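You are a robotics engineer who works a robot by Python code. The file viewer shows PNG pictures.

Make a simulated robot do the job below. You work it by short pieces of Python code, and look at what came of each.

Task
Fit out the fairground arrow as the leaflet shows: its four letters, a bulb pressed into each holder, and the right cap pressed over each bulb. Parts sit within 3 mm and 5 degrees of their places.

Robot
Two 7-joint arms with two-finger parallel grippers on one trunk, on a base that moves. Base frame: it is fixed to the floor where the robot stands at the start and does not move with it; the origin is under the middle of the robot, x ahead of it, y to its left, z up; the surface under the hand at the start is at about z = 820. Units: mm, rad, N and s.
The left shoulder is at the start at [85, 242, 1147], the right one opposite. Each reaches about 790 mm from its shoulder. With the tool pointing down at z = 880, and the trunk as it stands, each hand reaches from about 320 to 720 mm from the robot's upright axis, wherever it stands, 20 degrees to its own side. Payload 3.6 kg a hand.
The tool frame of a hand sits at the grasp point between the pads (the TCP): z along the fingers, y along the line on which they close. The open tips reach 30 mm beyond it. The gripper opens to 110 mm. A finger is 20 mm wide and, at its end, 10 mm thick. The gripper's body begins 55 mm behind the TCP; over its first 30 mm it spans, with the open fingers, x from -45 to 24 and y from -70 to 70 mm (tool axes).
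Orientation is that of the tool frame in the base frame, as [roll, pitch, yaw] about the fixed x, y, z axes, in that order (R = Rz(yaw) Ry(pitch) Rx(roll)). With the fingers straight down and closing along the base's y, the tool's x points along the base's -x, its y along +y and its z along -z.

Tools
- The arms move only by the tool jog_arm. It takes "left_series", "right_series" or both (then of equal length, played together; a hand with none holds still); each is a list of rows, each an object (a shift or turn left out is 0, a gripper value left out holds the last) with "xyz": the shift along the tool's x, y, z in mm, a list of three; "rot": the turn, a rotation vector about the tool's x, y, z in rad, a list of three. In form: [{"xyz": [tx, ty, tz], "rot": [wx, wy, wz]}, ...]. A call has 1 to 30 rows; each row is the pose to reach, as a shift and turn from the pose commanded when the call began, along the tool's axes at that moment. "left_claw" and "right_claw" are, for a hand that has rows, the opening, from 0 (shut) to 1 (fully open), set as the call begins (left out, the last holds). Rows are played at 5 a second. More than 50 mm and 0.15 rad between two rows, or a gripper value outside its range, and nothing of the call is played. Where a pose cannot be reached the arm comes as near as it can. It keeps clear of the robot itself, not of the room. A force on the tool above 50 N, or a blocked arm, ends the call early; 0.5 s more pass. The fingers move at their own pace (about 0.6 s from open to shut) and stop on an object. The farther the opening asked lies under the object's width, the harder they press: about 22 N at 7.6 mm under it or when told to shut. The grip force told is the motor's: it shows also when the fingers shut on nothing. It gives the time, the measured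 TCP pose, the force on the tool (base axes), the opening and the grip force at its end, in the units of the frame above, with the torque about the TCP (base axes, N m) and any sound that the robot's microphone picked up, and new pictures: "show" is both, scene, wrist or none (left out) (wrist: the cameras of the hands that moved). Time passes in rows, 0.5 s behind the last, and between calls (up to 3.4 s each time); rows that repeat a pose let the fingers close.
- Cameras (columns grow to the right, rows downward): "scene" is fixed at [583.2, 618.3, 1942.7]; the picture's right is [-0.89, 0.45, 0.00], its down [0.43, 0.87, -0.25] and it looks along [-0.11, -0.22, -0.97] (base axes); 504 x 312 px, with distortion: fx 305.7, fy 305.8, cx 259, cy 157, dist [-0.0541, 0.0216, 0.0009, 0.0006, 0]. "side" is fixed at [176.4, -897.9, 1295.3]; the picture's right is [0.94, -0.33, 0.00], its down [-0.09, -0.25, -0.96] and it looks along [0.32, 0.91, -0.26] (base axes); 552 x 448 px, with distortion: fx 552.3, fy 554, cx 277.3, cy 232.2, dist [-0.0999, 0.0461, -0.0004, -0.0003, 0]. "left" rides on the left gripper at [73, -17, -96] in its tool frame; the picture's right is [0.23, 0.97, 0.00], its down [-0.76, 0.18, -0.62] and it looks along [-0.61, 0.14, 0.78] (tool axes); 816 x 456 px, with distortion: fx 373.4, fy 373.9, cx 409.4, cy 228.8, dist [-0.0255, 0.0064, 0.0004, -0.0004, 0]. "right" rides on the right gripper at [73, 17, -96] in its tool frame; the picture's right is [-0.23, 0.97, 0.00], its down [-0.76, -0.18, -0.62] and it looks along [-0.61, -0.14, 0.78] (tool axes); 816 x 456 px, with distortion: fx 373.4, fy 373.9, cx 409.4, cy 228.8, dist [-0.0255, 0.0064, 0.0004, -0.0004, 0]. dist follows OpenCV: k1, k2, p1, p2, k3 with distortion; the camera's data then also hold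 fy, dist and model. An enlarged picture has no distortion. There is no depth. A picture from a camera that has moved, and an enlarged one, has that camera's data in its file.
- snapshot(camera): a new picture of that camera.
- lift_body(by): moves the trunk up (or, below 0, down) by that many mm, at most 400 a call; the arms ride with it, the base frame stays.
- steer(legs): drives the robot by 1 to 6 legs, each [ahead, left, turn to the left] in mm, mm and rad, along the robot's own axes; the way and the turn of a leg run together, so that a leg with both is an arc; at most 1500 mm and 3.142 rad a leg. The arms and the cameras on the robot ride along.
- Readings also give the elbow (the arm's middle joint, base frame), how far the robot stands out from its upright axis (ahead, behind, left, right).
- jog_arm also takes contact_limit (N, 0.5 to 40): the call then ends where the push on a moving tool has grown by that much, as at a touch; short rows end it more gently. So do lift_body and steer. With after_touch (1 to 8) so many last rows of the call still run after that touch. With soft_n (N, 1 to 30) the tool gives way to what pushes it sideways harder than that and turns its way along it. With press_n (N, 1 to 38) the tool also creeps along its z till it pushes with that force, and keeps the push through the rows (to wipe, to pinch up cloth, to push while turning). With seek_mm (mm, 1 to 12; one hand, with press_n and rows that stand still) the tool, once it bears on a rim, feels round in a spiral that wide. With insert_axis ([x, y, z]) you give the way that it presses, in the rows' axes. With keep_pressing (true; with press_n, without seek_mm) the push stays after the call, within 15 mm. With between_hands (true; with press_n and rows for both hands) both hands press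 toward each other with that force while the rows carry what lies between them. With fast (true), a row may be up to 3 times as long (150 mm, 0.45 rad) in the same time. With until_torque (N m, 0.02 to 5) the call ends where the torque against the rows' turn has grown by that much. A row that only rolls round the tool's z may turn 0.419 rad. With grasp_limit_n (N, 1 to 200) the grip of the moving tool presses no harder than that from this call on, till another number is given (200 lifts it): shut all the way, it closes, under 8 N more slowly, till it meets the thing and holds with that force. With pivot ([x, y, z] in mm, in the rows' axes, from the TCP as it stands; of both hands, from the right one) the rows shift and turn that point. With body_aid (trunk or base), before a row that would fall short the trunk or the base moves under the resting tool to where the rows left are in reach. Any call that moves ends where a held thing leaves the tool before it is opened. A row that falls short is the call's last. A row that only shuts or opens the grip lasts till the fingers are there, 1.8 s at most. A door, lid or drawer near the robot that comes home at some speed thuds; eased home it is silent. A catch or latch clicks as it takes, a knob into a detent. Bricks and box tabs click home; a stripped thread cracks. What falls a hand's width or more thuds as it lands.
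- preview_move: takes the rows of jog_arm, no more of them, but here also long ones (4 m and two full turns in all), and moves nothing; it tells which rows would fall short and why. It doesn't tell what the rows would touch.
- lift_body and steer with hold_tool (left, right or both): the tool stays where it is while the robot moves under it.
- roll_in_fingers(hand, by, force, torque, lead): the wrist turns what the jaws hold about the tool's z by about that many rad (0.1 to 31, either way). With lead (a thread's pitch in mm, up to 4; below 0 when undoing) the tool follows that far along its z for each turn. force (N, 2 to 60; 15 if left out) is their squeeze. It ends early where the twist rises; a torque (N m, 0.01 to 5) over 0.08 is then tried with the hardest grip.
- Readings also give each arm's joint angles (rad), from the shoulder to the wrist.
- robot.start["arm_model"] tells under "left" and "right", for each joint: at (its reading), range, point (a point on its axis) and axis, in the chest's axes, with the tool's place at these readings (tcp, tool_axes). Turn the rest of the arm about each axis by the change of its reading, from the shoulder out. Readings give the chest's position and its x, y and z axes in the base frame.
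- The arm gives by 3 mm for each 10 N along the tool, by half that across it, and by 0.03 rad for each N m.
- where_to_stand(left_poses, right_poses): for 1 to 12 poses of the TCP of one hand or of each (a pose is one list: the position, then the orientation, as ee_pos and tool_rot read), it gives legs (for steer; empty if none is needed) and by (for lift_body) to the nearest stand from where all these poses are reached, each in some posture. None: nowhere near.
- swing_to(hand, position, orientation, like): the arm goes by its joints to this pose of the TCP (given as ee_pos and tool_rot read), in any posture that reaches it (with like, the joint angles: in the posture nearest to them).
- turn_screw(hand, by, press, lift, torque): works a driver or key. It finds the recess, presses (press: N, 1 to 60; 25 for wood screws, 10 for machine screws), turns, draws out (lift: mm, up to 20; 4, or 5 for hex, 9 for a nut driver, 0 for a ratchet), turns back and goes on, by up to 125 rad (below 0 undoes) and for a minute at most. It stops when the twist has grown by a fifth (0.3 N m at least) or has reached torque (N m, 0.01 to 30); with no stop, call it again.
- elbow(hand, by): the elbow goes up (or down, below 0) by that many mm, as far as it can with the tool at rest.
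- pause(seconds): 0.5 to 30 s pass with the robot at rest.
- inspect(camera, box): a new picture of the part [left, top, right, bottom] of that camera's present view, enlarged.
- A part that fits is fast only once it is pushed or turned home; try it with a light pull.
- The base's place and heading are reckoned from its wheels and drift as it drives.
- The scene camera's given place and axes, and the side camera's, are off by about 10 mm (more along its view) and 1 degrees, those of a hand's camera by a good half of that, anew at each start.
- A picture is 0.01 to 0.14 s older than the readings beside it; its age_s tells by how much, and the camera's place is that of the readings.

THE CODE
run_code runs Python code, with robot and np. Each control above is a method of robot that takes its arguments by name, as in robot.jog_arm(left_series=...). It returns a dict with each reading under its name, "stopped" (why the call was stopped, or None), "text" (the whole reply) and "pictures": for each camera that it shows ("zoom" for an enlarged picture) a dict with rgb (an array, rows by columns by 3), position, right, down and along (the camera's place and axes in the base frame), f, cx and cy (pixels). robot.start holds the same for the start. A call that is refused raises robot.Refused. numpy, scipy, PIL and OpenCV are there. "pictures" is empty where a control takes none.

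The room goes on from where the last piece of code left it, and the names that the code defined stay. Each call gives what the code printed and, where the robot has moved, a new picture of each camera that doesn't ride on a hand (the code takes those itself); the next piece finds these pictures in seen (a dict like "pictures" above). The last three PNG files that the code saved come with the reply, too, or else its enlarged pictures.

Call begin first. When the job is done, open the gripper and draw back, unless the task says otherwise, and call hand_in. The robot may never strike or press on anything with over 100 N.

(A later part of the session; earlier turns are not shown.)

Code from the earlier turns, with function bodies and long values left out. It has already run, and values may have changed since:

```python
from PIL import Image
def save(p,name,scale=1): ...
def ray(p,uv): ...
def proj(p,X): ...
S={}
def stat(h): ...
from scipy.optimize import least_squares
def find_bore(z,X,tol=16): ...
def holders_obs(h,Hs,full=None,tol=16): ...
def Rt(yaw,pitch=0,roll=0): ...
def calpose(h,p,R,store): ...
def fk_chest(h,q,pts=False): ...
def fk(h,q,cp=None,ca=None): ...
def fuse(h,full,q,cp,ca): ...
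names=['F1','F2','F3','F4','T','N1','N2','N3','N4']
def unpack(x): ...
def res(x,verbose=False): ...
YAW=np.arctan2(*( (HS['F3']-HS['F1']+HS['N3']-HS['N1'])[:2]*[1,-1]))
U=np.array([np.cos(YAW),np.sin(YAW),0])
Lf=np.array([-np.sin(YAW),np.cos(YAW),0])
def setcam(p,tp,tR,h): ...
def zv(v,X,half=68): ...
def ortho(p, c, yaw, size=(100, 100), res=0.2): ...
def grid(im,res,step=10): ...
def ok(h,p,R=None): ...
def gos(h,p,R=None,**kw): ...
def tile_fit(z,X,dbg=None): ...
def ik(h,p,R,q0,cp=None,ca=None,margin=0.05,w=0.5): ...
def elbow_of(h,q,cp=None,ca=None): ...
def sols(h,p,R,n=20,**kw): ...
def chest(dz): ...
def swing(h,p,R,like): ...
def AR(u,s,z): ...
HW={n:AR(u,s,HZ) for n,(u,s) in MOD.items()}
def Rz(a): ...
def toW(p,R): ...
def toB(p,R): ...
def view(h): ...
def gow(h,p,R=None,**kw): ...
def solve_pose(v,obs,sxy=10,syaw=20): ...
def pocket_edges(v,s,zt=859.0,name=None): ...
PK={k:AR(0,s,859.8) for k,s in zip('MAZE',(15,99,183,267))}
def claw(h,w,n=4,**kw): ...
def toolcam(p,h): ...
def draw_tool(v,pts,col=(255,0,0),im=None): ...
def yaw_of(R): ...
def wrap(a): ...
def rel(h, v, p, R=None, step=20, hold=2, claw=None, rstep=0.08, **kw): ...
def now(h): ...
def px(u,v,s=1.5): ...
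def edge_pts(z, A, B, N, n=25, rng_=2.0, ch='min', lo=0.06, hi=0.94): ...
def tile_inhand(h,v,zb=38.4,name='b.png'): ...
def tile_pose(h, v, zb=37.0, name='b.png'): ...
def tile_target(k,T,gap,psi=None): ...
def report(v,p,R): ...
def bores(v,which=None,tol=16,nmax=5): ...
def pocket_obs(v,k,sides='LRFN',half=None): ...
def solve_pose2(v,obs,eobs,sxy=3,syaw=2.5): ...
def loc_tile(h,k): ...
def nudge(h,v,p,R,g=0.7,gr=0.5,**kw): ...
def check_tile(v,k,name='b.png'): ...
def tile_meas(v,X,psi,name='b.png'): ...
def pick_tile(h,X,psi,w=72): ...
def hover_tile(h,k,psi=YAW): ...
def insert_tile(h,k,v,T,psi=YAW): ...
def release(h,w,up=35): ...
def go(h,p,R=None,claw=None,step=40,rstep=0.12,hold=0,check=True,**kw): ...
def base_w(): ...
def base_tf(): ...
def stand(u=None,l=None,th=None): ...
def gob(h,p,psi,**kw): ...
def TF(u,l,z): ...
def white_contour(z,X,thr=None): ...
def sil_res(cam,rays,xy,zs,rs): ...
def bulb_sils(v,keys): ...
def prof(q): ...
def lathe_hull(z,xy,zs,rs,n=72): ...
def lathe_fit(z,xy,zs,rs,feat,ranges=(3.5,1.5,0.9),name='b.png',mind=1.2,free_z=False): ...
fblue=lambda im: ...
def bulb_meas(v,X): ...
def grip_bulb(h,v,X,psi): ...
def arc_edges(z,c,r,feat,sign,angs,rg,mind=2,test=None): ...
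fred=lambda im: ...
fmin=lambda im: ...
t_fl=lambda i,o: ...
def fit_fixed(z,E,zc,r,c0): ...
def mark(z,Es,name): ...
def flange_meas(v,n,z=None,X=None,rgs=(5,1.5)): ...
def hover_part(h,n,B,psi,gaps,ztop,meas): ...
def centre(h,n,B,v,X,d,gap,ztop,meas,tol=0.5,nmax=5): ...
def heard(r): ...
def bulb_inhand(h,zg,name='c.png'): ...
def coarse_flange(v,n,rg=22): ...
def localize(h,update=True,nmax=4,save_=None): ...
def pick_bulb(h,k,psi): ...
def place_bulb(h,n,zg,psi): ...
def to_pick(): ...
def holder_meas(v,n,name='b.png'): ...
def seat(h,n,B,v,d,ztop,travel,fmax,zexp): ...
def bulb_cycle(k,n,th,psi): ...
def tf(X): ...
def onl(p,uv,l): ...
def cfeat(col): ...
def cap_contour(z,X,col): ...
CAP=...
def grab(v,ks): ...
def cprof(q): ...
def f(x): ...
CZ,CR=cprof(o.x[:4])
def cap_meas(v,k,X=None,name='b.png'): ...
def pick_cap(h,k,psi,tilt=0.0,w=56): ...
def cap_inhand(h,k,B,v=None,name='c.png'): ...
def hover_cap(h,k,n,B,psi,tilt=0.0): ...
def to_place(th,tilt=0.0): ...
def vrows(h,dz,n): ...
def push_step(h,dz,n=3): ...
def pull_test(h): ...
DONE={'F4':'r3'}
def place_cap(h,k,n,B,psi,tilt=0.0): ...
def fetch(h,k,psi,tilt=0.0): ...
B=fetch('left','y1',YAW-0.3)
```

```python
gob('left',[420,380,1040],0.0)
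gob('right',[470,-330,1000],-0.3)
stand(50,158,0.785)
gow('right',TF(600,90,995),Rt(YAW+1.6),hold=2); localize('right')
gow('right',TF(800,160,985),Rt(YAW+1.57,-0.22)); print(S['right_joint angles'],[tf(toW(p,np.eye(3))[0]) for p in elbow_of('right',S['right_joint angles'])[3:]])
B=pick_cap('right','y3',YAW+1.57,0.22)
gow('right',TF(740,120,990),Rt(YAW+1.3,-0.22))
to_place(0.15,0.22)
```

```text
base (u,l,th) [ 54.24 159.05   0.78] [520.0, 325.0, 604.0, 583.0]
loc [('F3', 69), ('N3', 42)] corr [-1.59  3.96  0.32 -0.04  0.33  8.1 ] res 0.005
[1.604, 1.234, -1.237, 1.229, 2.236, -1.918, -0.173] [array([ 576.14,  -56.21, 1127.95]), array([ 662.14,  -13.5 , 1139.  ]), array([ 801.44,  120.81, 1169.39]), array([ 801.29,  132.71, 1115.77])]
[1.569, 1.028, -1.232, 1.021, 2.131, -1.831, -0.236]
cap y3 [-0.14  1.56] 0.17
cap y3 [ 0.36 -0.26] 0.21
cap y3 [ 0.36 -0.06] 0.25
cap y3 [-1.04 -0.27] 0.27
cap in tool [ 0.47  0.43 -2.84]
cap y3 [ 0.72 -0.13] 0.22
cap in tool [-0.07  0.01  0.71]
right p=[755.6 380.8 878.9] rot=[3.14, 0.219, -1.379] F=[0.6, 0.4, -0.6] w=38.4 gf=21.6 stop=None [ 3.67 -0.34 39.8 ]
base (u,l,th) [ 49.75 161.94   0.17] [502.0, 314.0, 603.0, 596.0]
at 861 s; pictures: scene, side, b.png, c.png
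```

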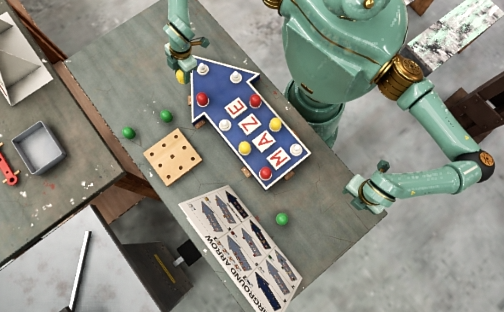

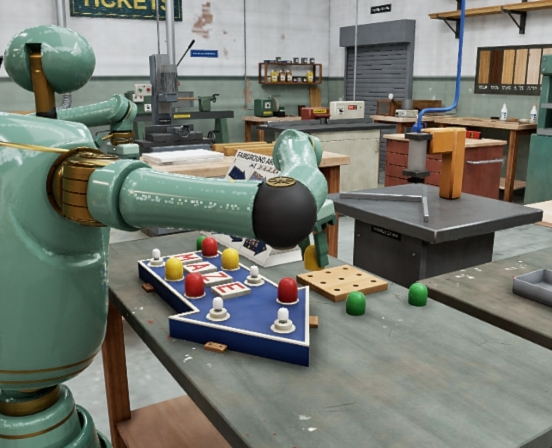

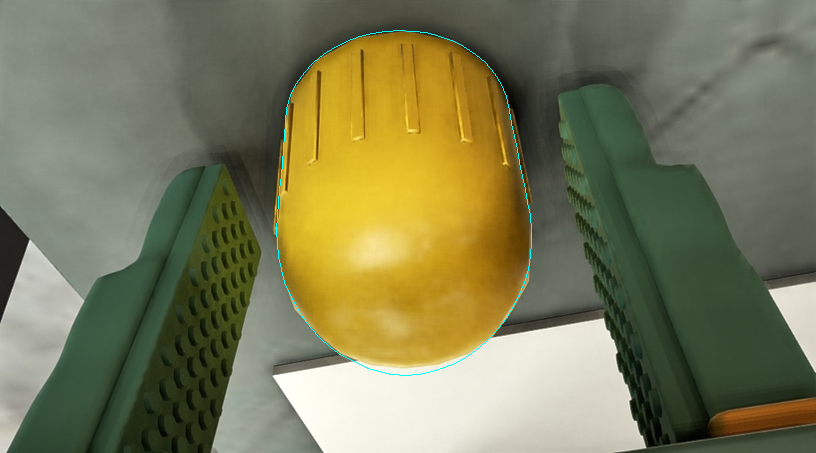

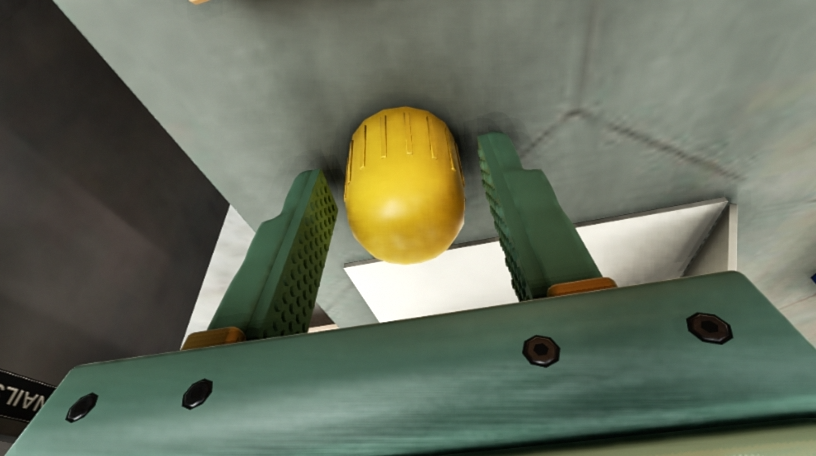

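```python
place_cap('right','y3','T',B,YAW+1.3,0.22)
```

```text
[1.48, 1.602, -1.201, 2.271, 2.262, -1.726, 0.07]
loc [('T', 69), ('N4', 69)] corr [ -1.81  -4.03   0.62   0.35   0.37 -10.11] res 0.008
gap 34 off [-0.05 -0.88 32.47] tilt mrad [-2.38 -1.44]
cap rim in hand [ 4.35 -0.49 39.64] was [ 3.67 -0.34 39.8 ] res 0.08 41 free r 19.98
gap 14 off [-0.01 -0.65 15.8 ] tilt mrad [-2.15 -1.5 ]
gap 4 off [-0.24 -0.28  5.04] tilt mrad [-2.46 -1.75]
in: off [  0.06   0.41 -11.25] [0.5, 2.6, 1.4] ['heard: snap']
push 2.0 z 902.35 F [-1.81, 3.36, 5.85] w 38.4 []
push 2.0 z 902.35 F [0.19, 1.33, 11.66] w 38.4 []
seated depth 11.29
pull True [(902.1, 1.8), (902.1, 1.0), (902.1, -1.6), (902.1, -4.1), (902.1, 1.2)]
right p=[489.2 -33.  901.7] rot=[-3.141, 0.22, -1.638] F=[0.0, -0.3, -0.4] w=58.2 gf=0.0 stop=None
at 883 s; pictures: scene, side, c.png, b.png, a.png
```

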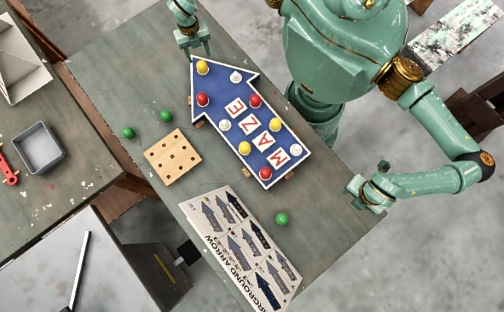

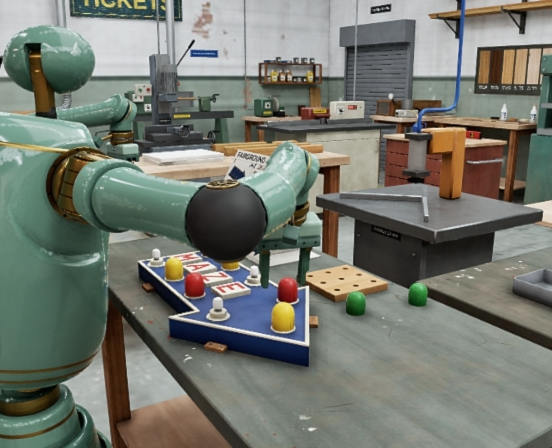

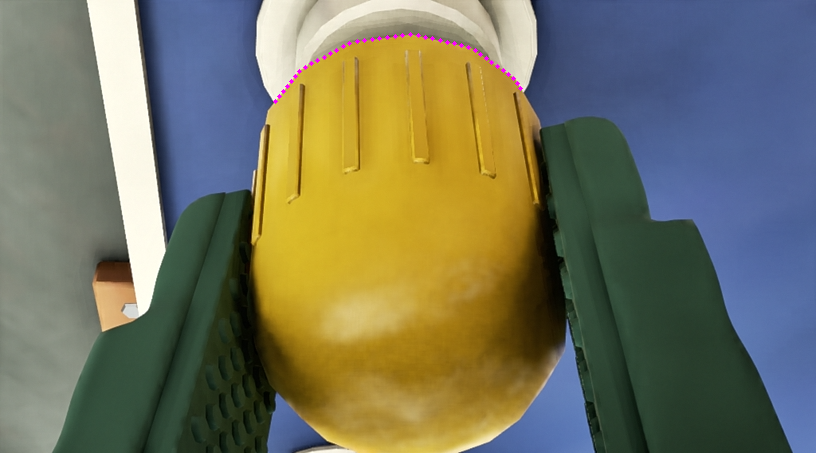

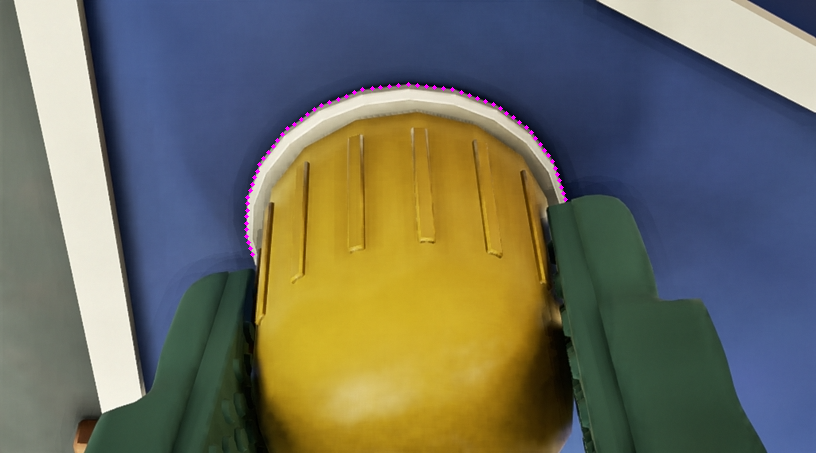

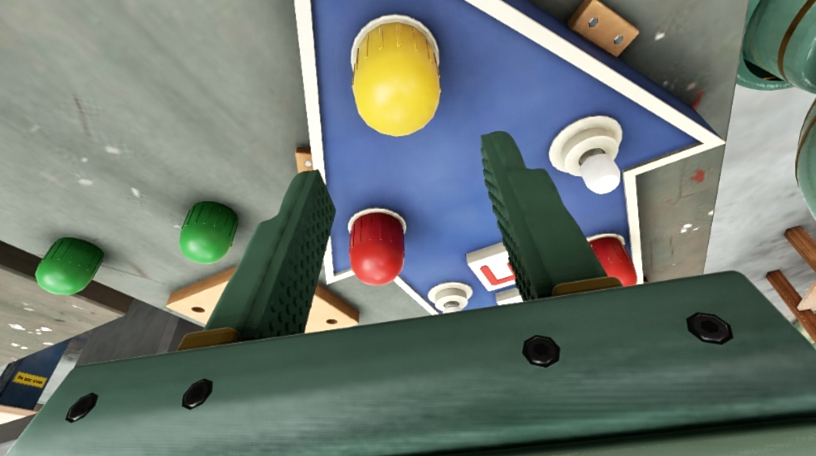

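```python
v=view('right')
for k in ('g2','g3'): CAP[k]=cap_meas(v,k); print(tf(CAP[k]))
B=fetch('right','g2',YAW+1.0)
place_cap('right','g2','F3',B,YAW+0.3)
```

```text
cap g2 [ 2.66 -0.94] 0.3
[700.4  -68.48 845.  ]
cap g3 [ 5.58 -3.88] 0.2
[ 852.64 -102.97  845.  ]
[1.604, 0.745, -1.278, 1.223, 2.119, -2.107, 0.332]
cap g2 [-0.01  0.58] 0.17
cap g2 [ 0.07 -0.64] 0.21
cap g2 [ 0.07 -0.48] 0.26
cap g2 [-0.04  0.47] 0.28
cap in tool [ 1.07 -0.53 -0.88]
right p=[697.4  78.4 877. ] rot=[3.139, 0.001, -1.93] F=[0.2, -0.3, -0.3] w=39.7 gf=21.6 stop=None [ 1.07 -0.58 38.44]
[1.857, 0.593, -1.59, 1.82, 2.29, -1.936, 1.717]
loc [('F3', 69)] corr [-1.09  0.3  -0.    0.    0.   -0.  ] res 0.0
gap 34 off [-1.76  2.92 32.29] tilt mrad [-3.59  1.06]
cap rim in hand [ 1.02 -0.58 38.44] was [ 1.07 -0.58 38.44] res 0.08 41 free r 19.89
gap 14 off [-0.58  1.95 13.87] tilt mrad [-4.43  1.21]
gap 4 off [0.64 0.64 4.09] tilt mrad [-3.76  1.56]
centre: off [0.72 0.03 3.21]
centre: off [-0.39 -0.21  3.35]
in: off [  0.07   0.   -11.63] [-0.4, -0.7, 1.6] ['heard: snap']
push 2.0 z 900.6 F [-1.06, -1.77, 5.99] w 39.7 []
push 2.0 z 900.65 F [-0.91, -2.11, 8.3] w 39.7 []
push 2.0 z 900.82 F [-0.83, -3.55, 14.83] w 39.7 []
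seated depth 11.63
pull True [(900.3, 3.1), (900.3, 0.8), (900.3, -1.1), (900.3, -0.8), (900.3, -3.4), (900.3, 1.5)]
right p=[512.1 221.  899.8] rot=[-3.14, 0.001, -2.634] F=[0.1, 0.6, -0.5] w=58.2 gf=0.1 stop=None
at 918 s; pictures: scene, side, c.png, b.png, a.png
```

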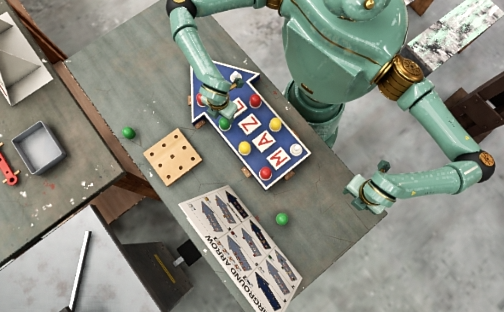

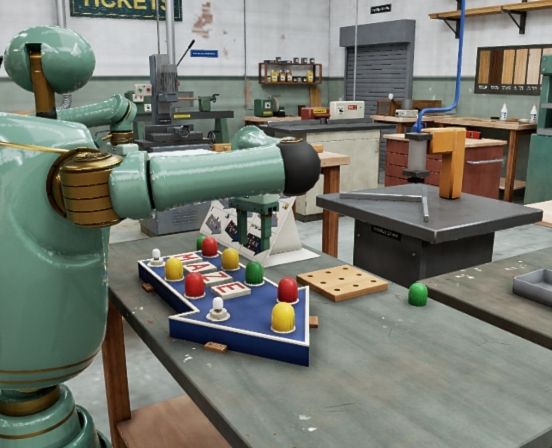

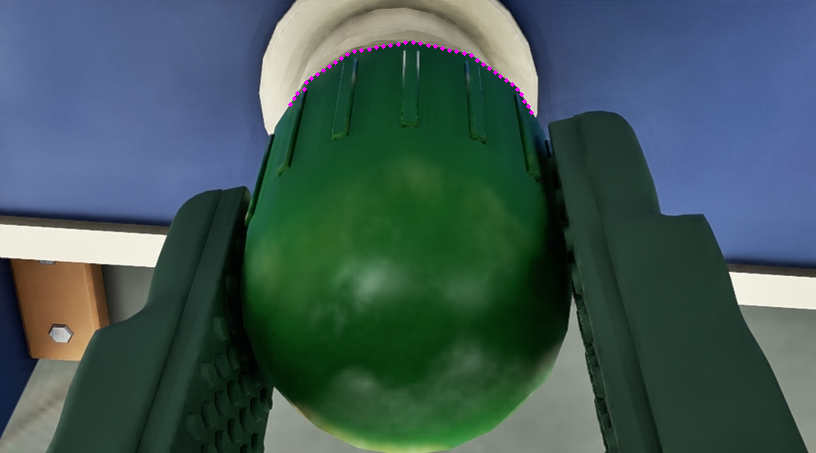

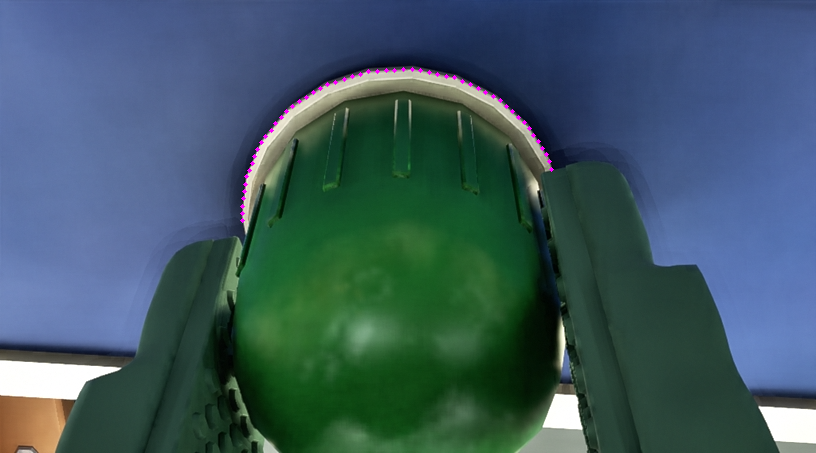

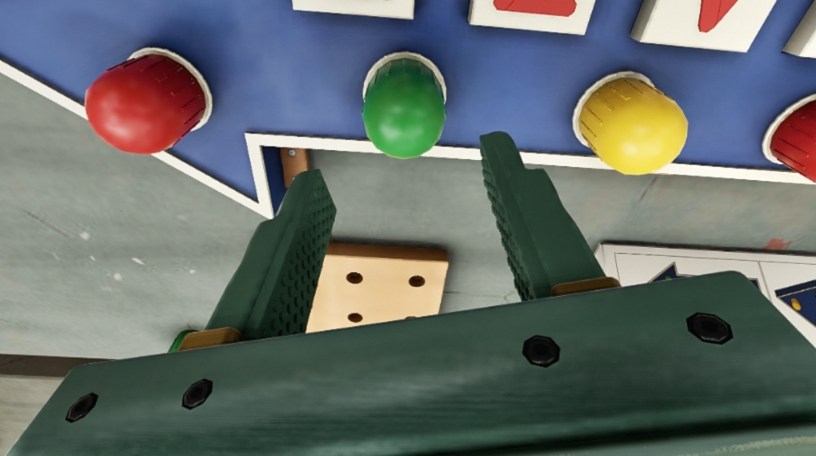

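```python
gob('right',[470,-330,1000],-0.3)
stand(50,40,0.85)
gow('right',TF(610,40,1000),Rt(YAW+2.0),hold=2); localize('right')
B=fetch('right','g3',YAW+0.6)
gow('right',TF(720,0,990),Rt(YAW+0.7))
b,a=base_w(); gow('right',b+Rz(a)@np.array([470,-330,990.]),Rt(a-0.1))
stand(None,None,-0.1); stand(0,60,None)
```

```text
base (u,l,th) [47.46 36.74  0.84] [524.0, 307.0, 605.0, 577.0]
loc [('N4', 42), ('N3', 69)] corr [-0.98  6.78  0.02  0.03  0.03  8.5 ] res 0.001
[1.646, 1.372, -1.415, 0.908, 2.159, -1.946, 0.419]
cap g3 [ 0.73 -3.19] 0.13
cap g3 [-1.62 -1.67] 0.19
cap g3 [0.55 0.5 ] 0.25
cap g3 [ 0.21 -0.15] 0.2
cap in tool [-0.33 -0.46  0.03]
right p=[853.8  63.8 878.2] rot=[3.141, -0.006, -2.335] F=[-0.5, -0.3, -0.3] w=38.6 gf=21.8 stop=None [-0.29 -0.39 39.51]
base (u,l,th) [50.2  42.53 -0.1 ] [521.0, 298.0, 604.0, 579.0]
base (u,l,th) [-1.51 58.73 -0.1 ] [523.0, 291.0, 603.0, 580.0]
at 948 s; pictures: scene, side, b.png, c.png
```

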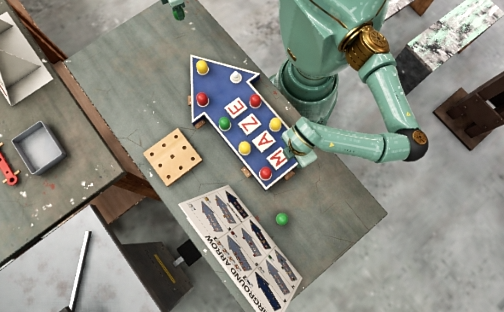

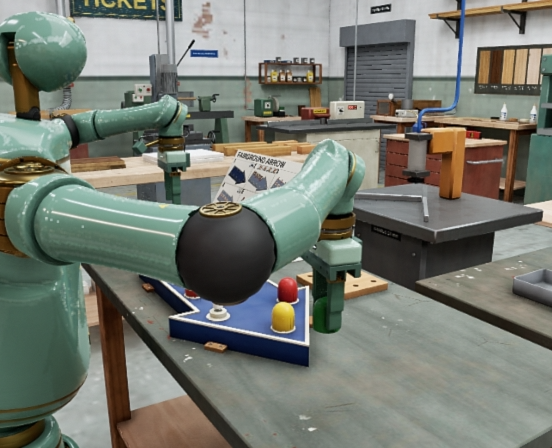

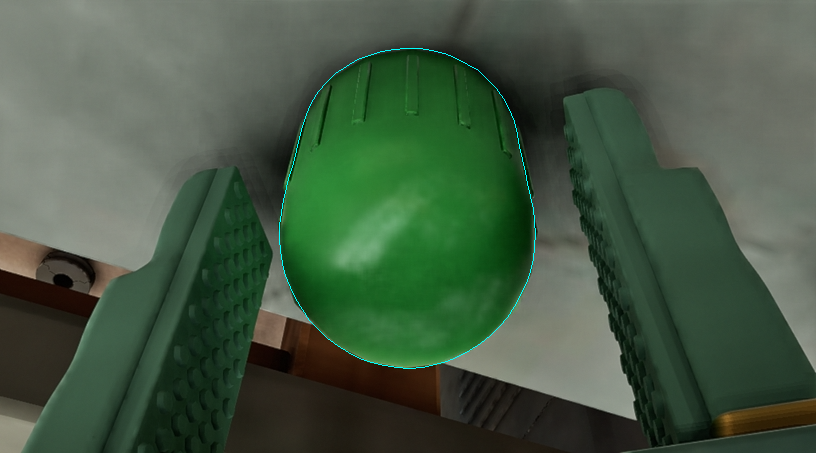

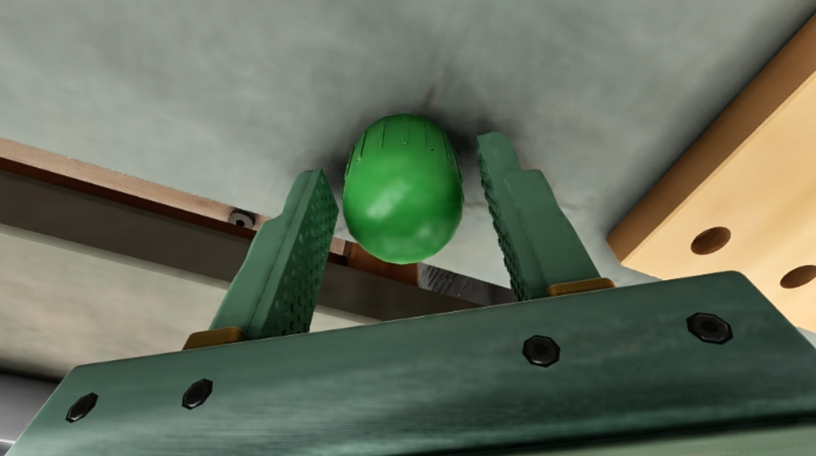

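```python
place_cap('right','g3','N4',B,YAW+0.2)
```

```text
[1.772, 0.351, -1.515, 2.002, 2.257, -1.981, 1.995]
loc [('N4', 69), ('N3', 69), ('F4', 62)] corr [ 0.4  -3.14  0.2   0.24  1.77 -7.43] res 0.037
gap 34 off [ 1.75 -0.75 36.08] tilt mrad [-11.87  -1.99]
cap rim in hand [-0.1  -0.48 39.51] was [-0.29 -0.39 39.51] res 0.08 41 free r 19.81
gap 14 off [ 0.25 -1.48 13.45] tilt mrad [-10.46  -1.25]
gap 4 off [-0.15  0.03  3.22] tilt mrad [-10.56  -1.69]
in: off [ -0.07   0.01 -11.05] [-1.9, -0.3, 2.4] ['heard: snap']
push 2.0 z 902.38 F [-2.85, 2.37, 3.32] w 38.6 []
push 2.0 z 902.52 F [-2.88, 2.32, 8.38] w 38.6 []
push 2.0 z 902.54 F [-0.68, 0.77, 13.59] w 38.6 []
seated depth 10.97
pull True [(902.5, 3.4), (902.5, 0.6), (902.5, 1.0), (902.5, -2.0), (902.5, -5.1), (902.5, 0.0)]
right p=[389.8  62.3 902. ] rot=[-3.141, 0.005, -2.737] F=[0.1, -1.2, -0.1] w=57.5 gf=0.1 stop=None
at 971 s; pictures: scene, side, c.png, b.png, a.png
```

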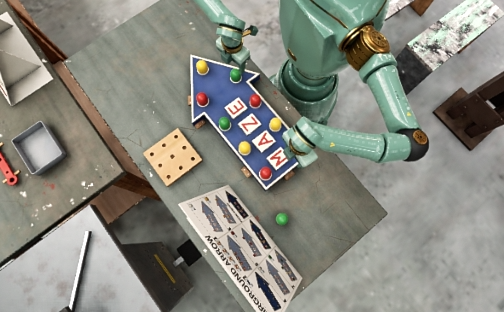

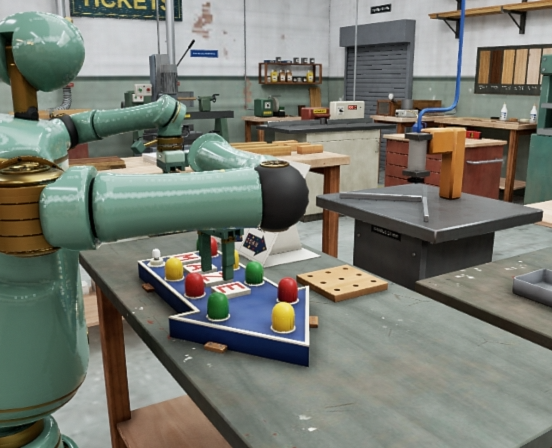

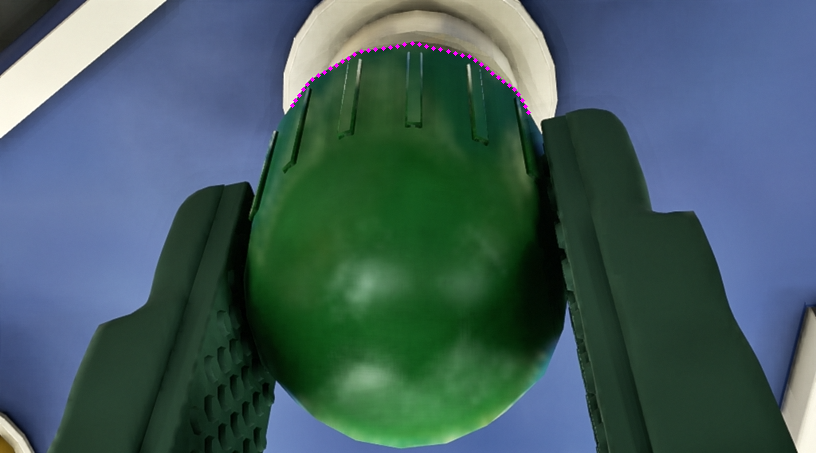

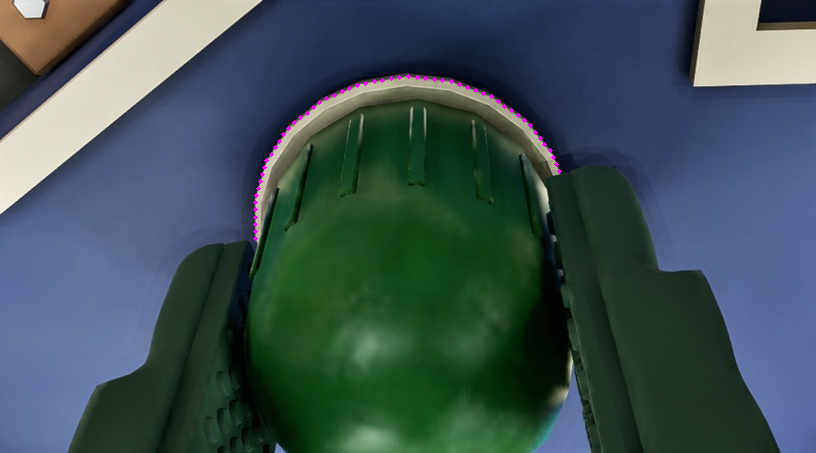

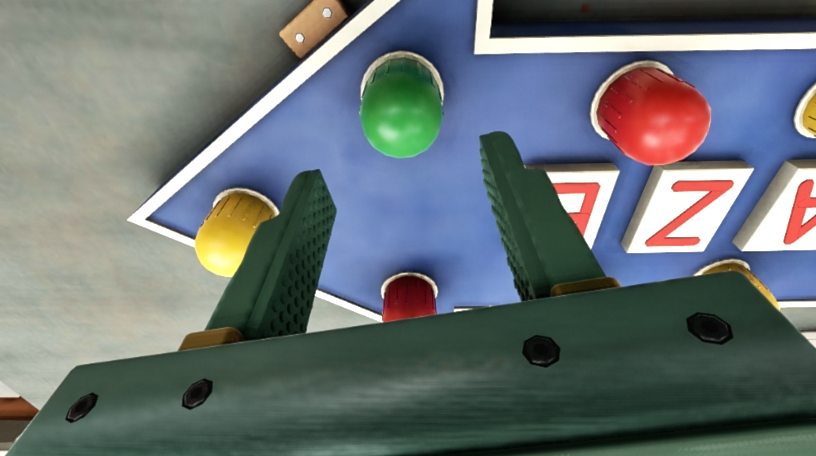

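```python
gob('right',[470,-330,1020],-0.2)
stand(-20,210,0.0)
gow('left',AR(-20,0,1005),Rt(YAW-0.9),claw=1,hold=2); v=localize('left')
B=fetch('left','g1',YAW-0.6)
place_cap('left','g1','N1',B,YAW-0.4)
```

```text
base (u,l,th) [-16.67 211.33   0.  ] [523.0, 313.0, 605.0, 575.0]
loc [('F1', 69), ('N2', 54), ('F2', 69)] corr [-0.34 -0.11 -0.62  0.01  0.06  2.57] res 0.02
[1.728, 0.675, -1.534, 1.155, 2.166, -1.922, 0.499]
cap g1 [0.97 0.07] 0.17
cap g1 [0.16 0.16] 0.15
cap g1 [-0.04 -0.48] 0.24
cap g1 [-0.25  0.52] 0.31
cap in tool [-0.33  0.32 -0.58]
left p=[482.3 623.8 878. ] rot=[-3.141, 0.001, 2.755] F=[0.7, -0.5, 0.0] w=38.8 gf=21.8 stop=None [-0.56  0.68 38.95]
[1.944, 0.714, -1.703, 2.124, 2.243, -1.792, 1.56]
loc [('N1', 69), ('N2', 69)] corr [-0.53  0.72 -0.56  0.33  0.08  0.11] res 0.009
gap 34 off [ 0.06 -1.79 34.7 ] tilt mrad [ 1.66 -1.85]
cap rim in hand [-0.69 -0.22 38.94] was [-0.56  0.68 38.95] res 0.08 41 free r 19.79
gap 14 off [-0.39 -2.51 14.74] tilt mrad [ 2.24 -3.76]
gap 4 off [ 0.18 -0.7   3.58] tilt mrad [ 1.51 -3.46]
centre: off [ 0.15 -0.74  3.62]
centre: off [-0.37 -0.32  2.31]
in: off [ -0.16  -0.02 -10.82] [-3.5, -2.0, 0.6] ['heard: snap']
push 2.0 z 901.93 F [-2.29, -1.29, 6.81] w 38.8 []
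push 2.0 z 901.97 F [-2.71, -0.54, 11.99] w 38.8 []
seated depth 10.98
pull True [(901.9, 1.2), (901.9, -2.3), (901.9, 3.0)]
left p=[320.7 426.1 901.5] rot=[3.141, -0.002, 2.95] F=[-0.3, 0.3, -0.1] w=57.7 gf=0.0 stop=None
at 1010 s; pictures: scene, side, c.png, b.png, a.png
```

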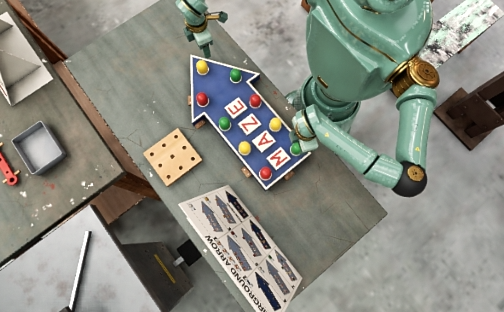

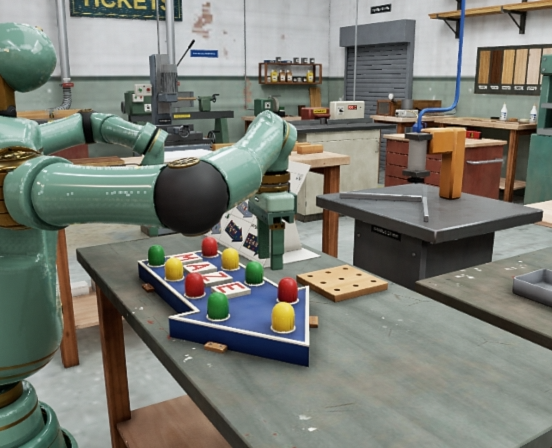

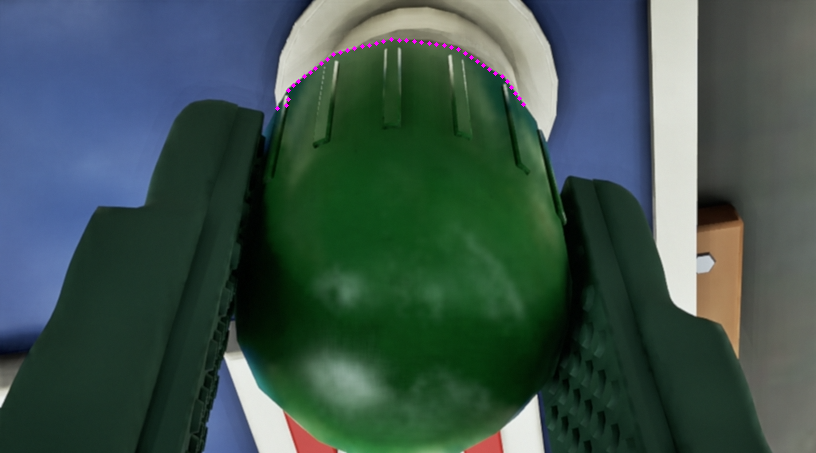

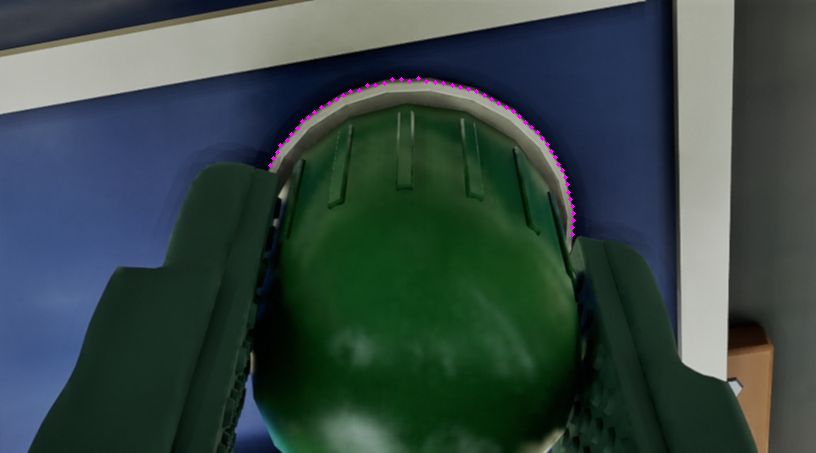

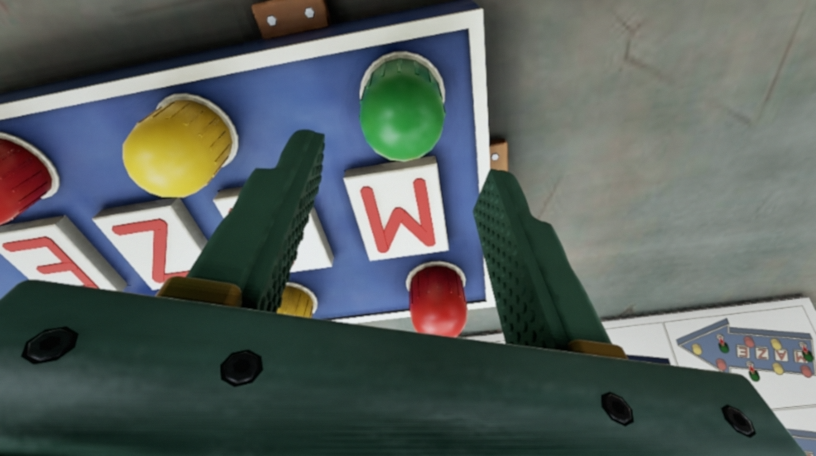

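```python
gow('left',AR(-25,141,1040),Rt(YAW-0.2),claw=1,hold=2); v=localize('left')
for k in 'MAZE':
    X=PK[k]+[0,0,10.3]; z=zv(v,X,int(373*90/np.linalg.norm(X-v['position'])))
    q,e=tile_fit(z,X); d=np.r_[q[:2]-X[:2],0]; print(k,'off u,l',round(d@U,2),round(d@Lf,2),'deg',round(np.degrees(wrap(2*(q[2]-YAW))/2),2),q[3:],round(e,2))
for n in names:
    X=HW[n].copy(); X[2]=887; uv=proj(v,X)
    if not(40<uv[0]<776 and 30<uv[1]<290): continue
    z=zv(v,X,max(68,int(373*66/np.linalg.norm(X-v['position'])))); c=cap_contour(z,X,DONE[n][0])
    if c is None: continue
    rays=ray(z,c[::6]); o=least_squares(lambda q:sil_res(z['position'],rays,q,CZ+42.5,CR),X[:2],loss='cauchy',f_scale=0.4); print(n,DONE[n][0],o.x-X[:2],np.median(abs(o.fun)).round(2))
Image.fromarray(ortho(v,AR(0,190,868),YAW,(520,260),0.45)).save('a.png')
gob('left',[420,380,1060],0.0); claw('right',110,3); gob('right',[460,-330,1060],-0.2)
stand(-200,160,None)
z=robot.inspect(camera='side',box=[125,215,325,375])['pictures']['zoom']; save(z,'b.png',2)
z=robot.inspect(camera='scene',box=[130,40,390,200])['pictures']['zoom']; save(z,'c.png',2)
print(stat('left'),stat('right'))
```

```text
loc [('F2', 69), ('F3', 69), ('F1', 63)] corr [ 0.81 -0.54  0.01 -0.13 -0.03  0.64] res 0.005
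M off u,l -0.01 0.23 deg 0.08 [66.53 55.45] 0.04
A off u,l 0.64 0.17 deg 0.15 [66.66 55.35] 0.05
Z off u,l -0.11 -0.49 deg 0.17 [66.95 55.21] 0.05
E off u,l -0.0 -0.01 deg 77.78 [119.89 119.9 ] 0.0
F2 y [0.38 0.08] 0.24
F3 g [ 0.53 -0.3 ] 0.29
base (u,l,th) [-197.83  157.39   -0.  ] [515.0, 304.0, 606.0, 575.0]
left p=[ 100.6  574.4 1057.4] rot=[-3.14, 0.006, -2.934] F=[-0.2, -0.8, 0.5] w=109.9 gf=0.0 stop=None right p=[ 288.3 -113.5 1060.9] rot=[-3.14, 0.001, -3.138] F=[-1.0, 0.8, 0.1] w=110.0 gf=0.0 stop=None
at 1018 s; pictures: scene, side, a.png, b.png, c.png
```

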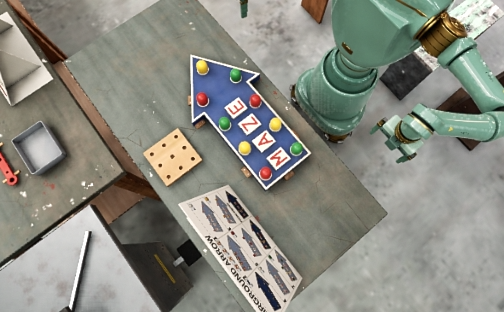

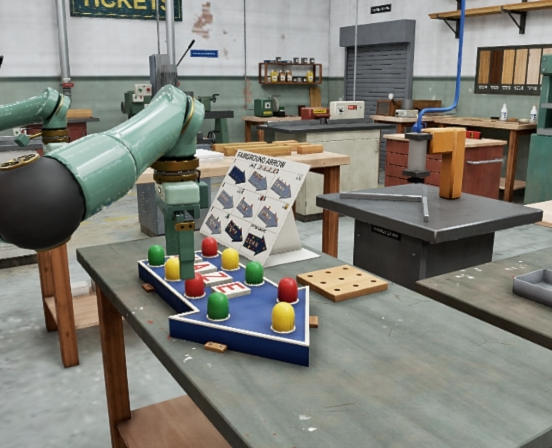

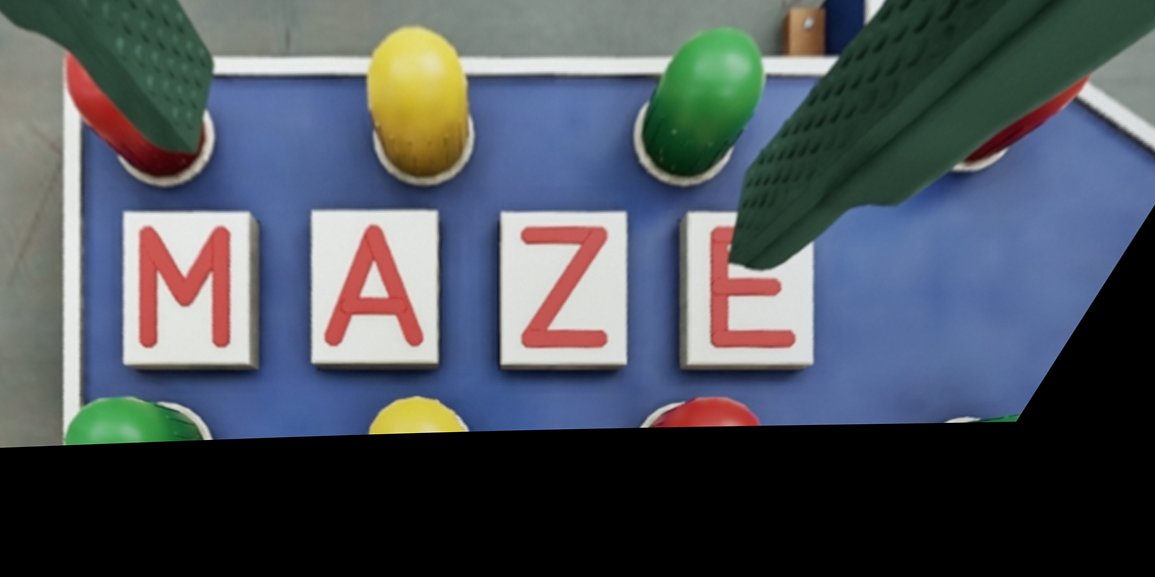

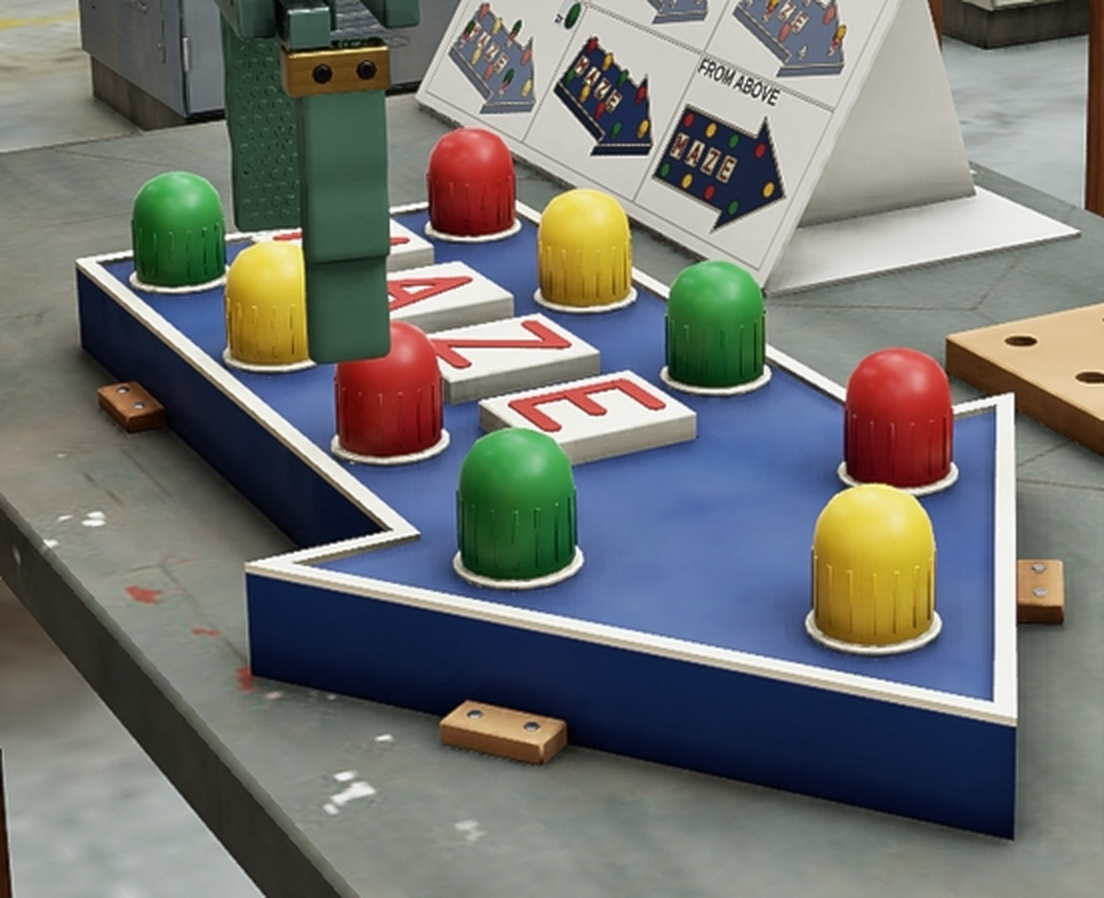

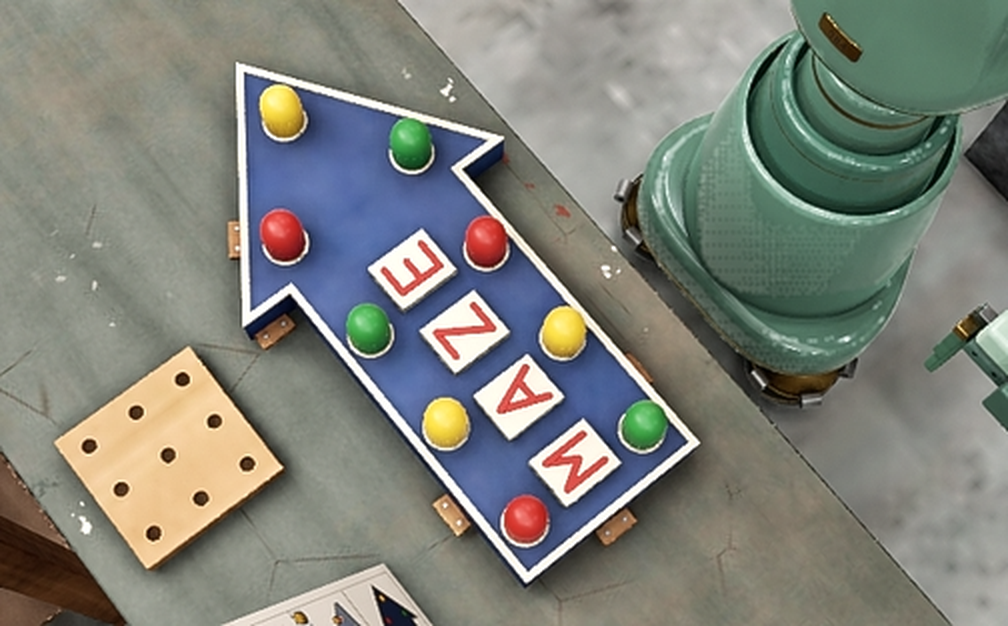

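Request:
hand_in()

```text
Handed in.
```

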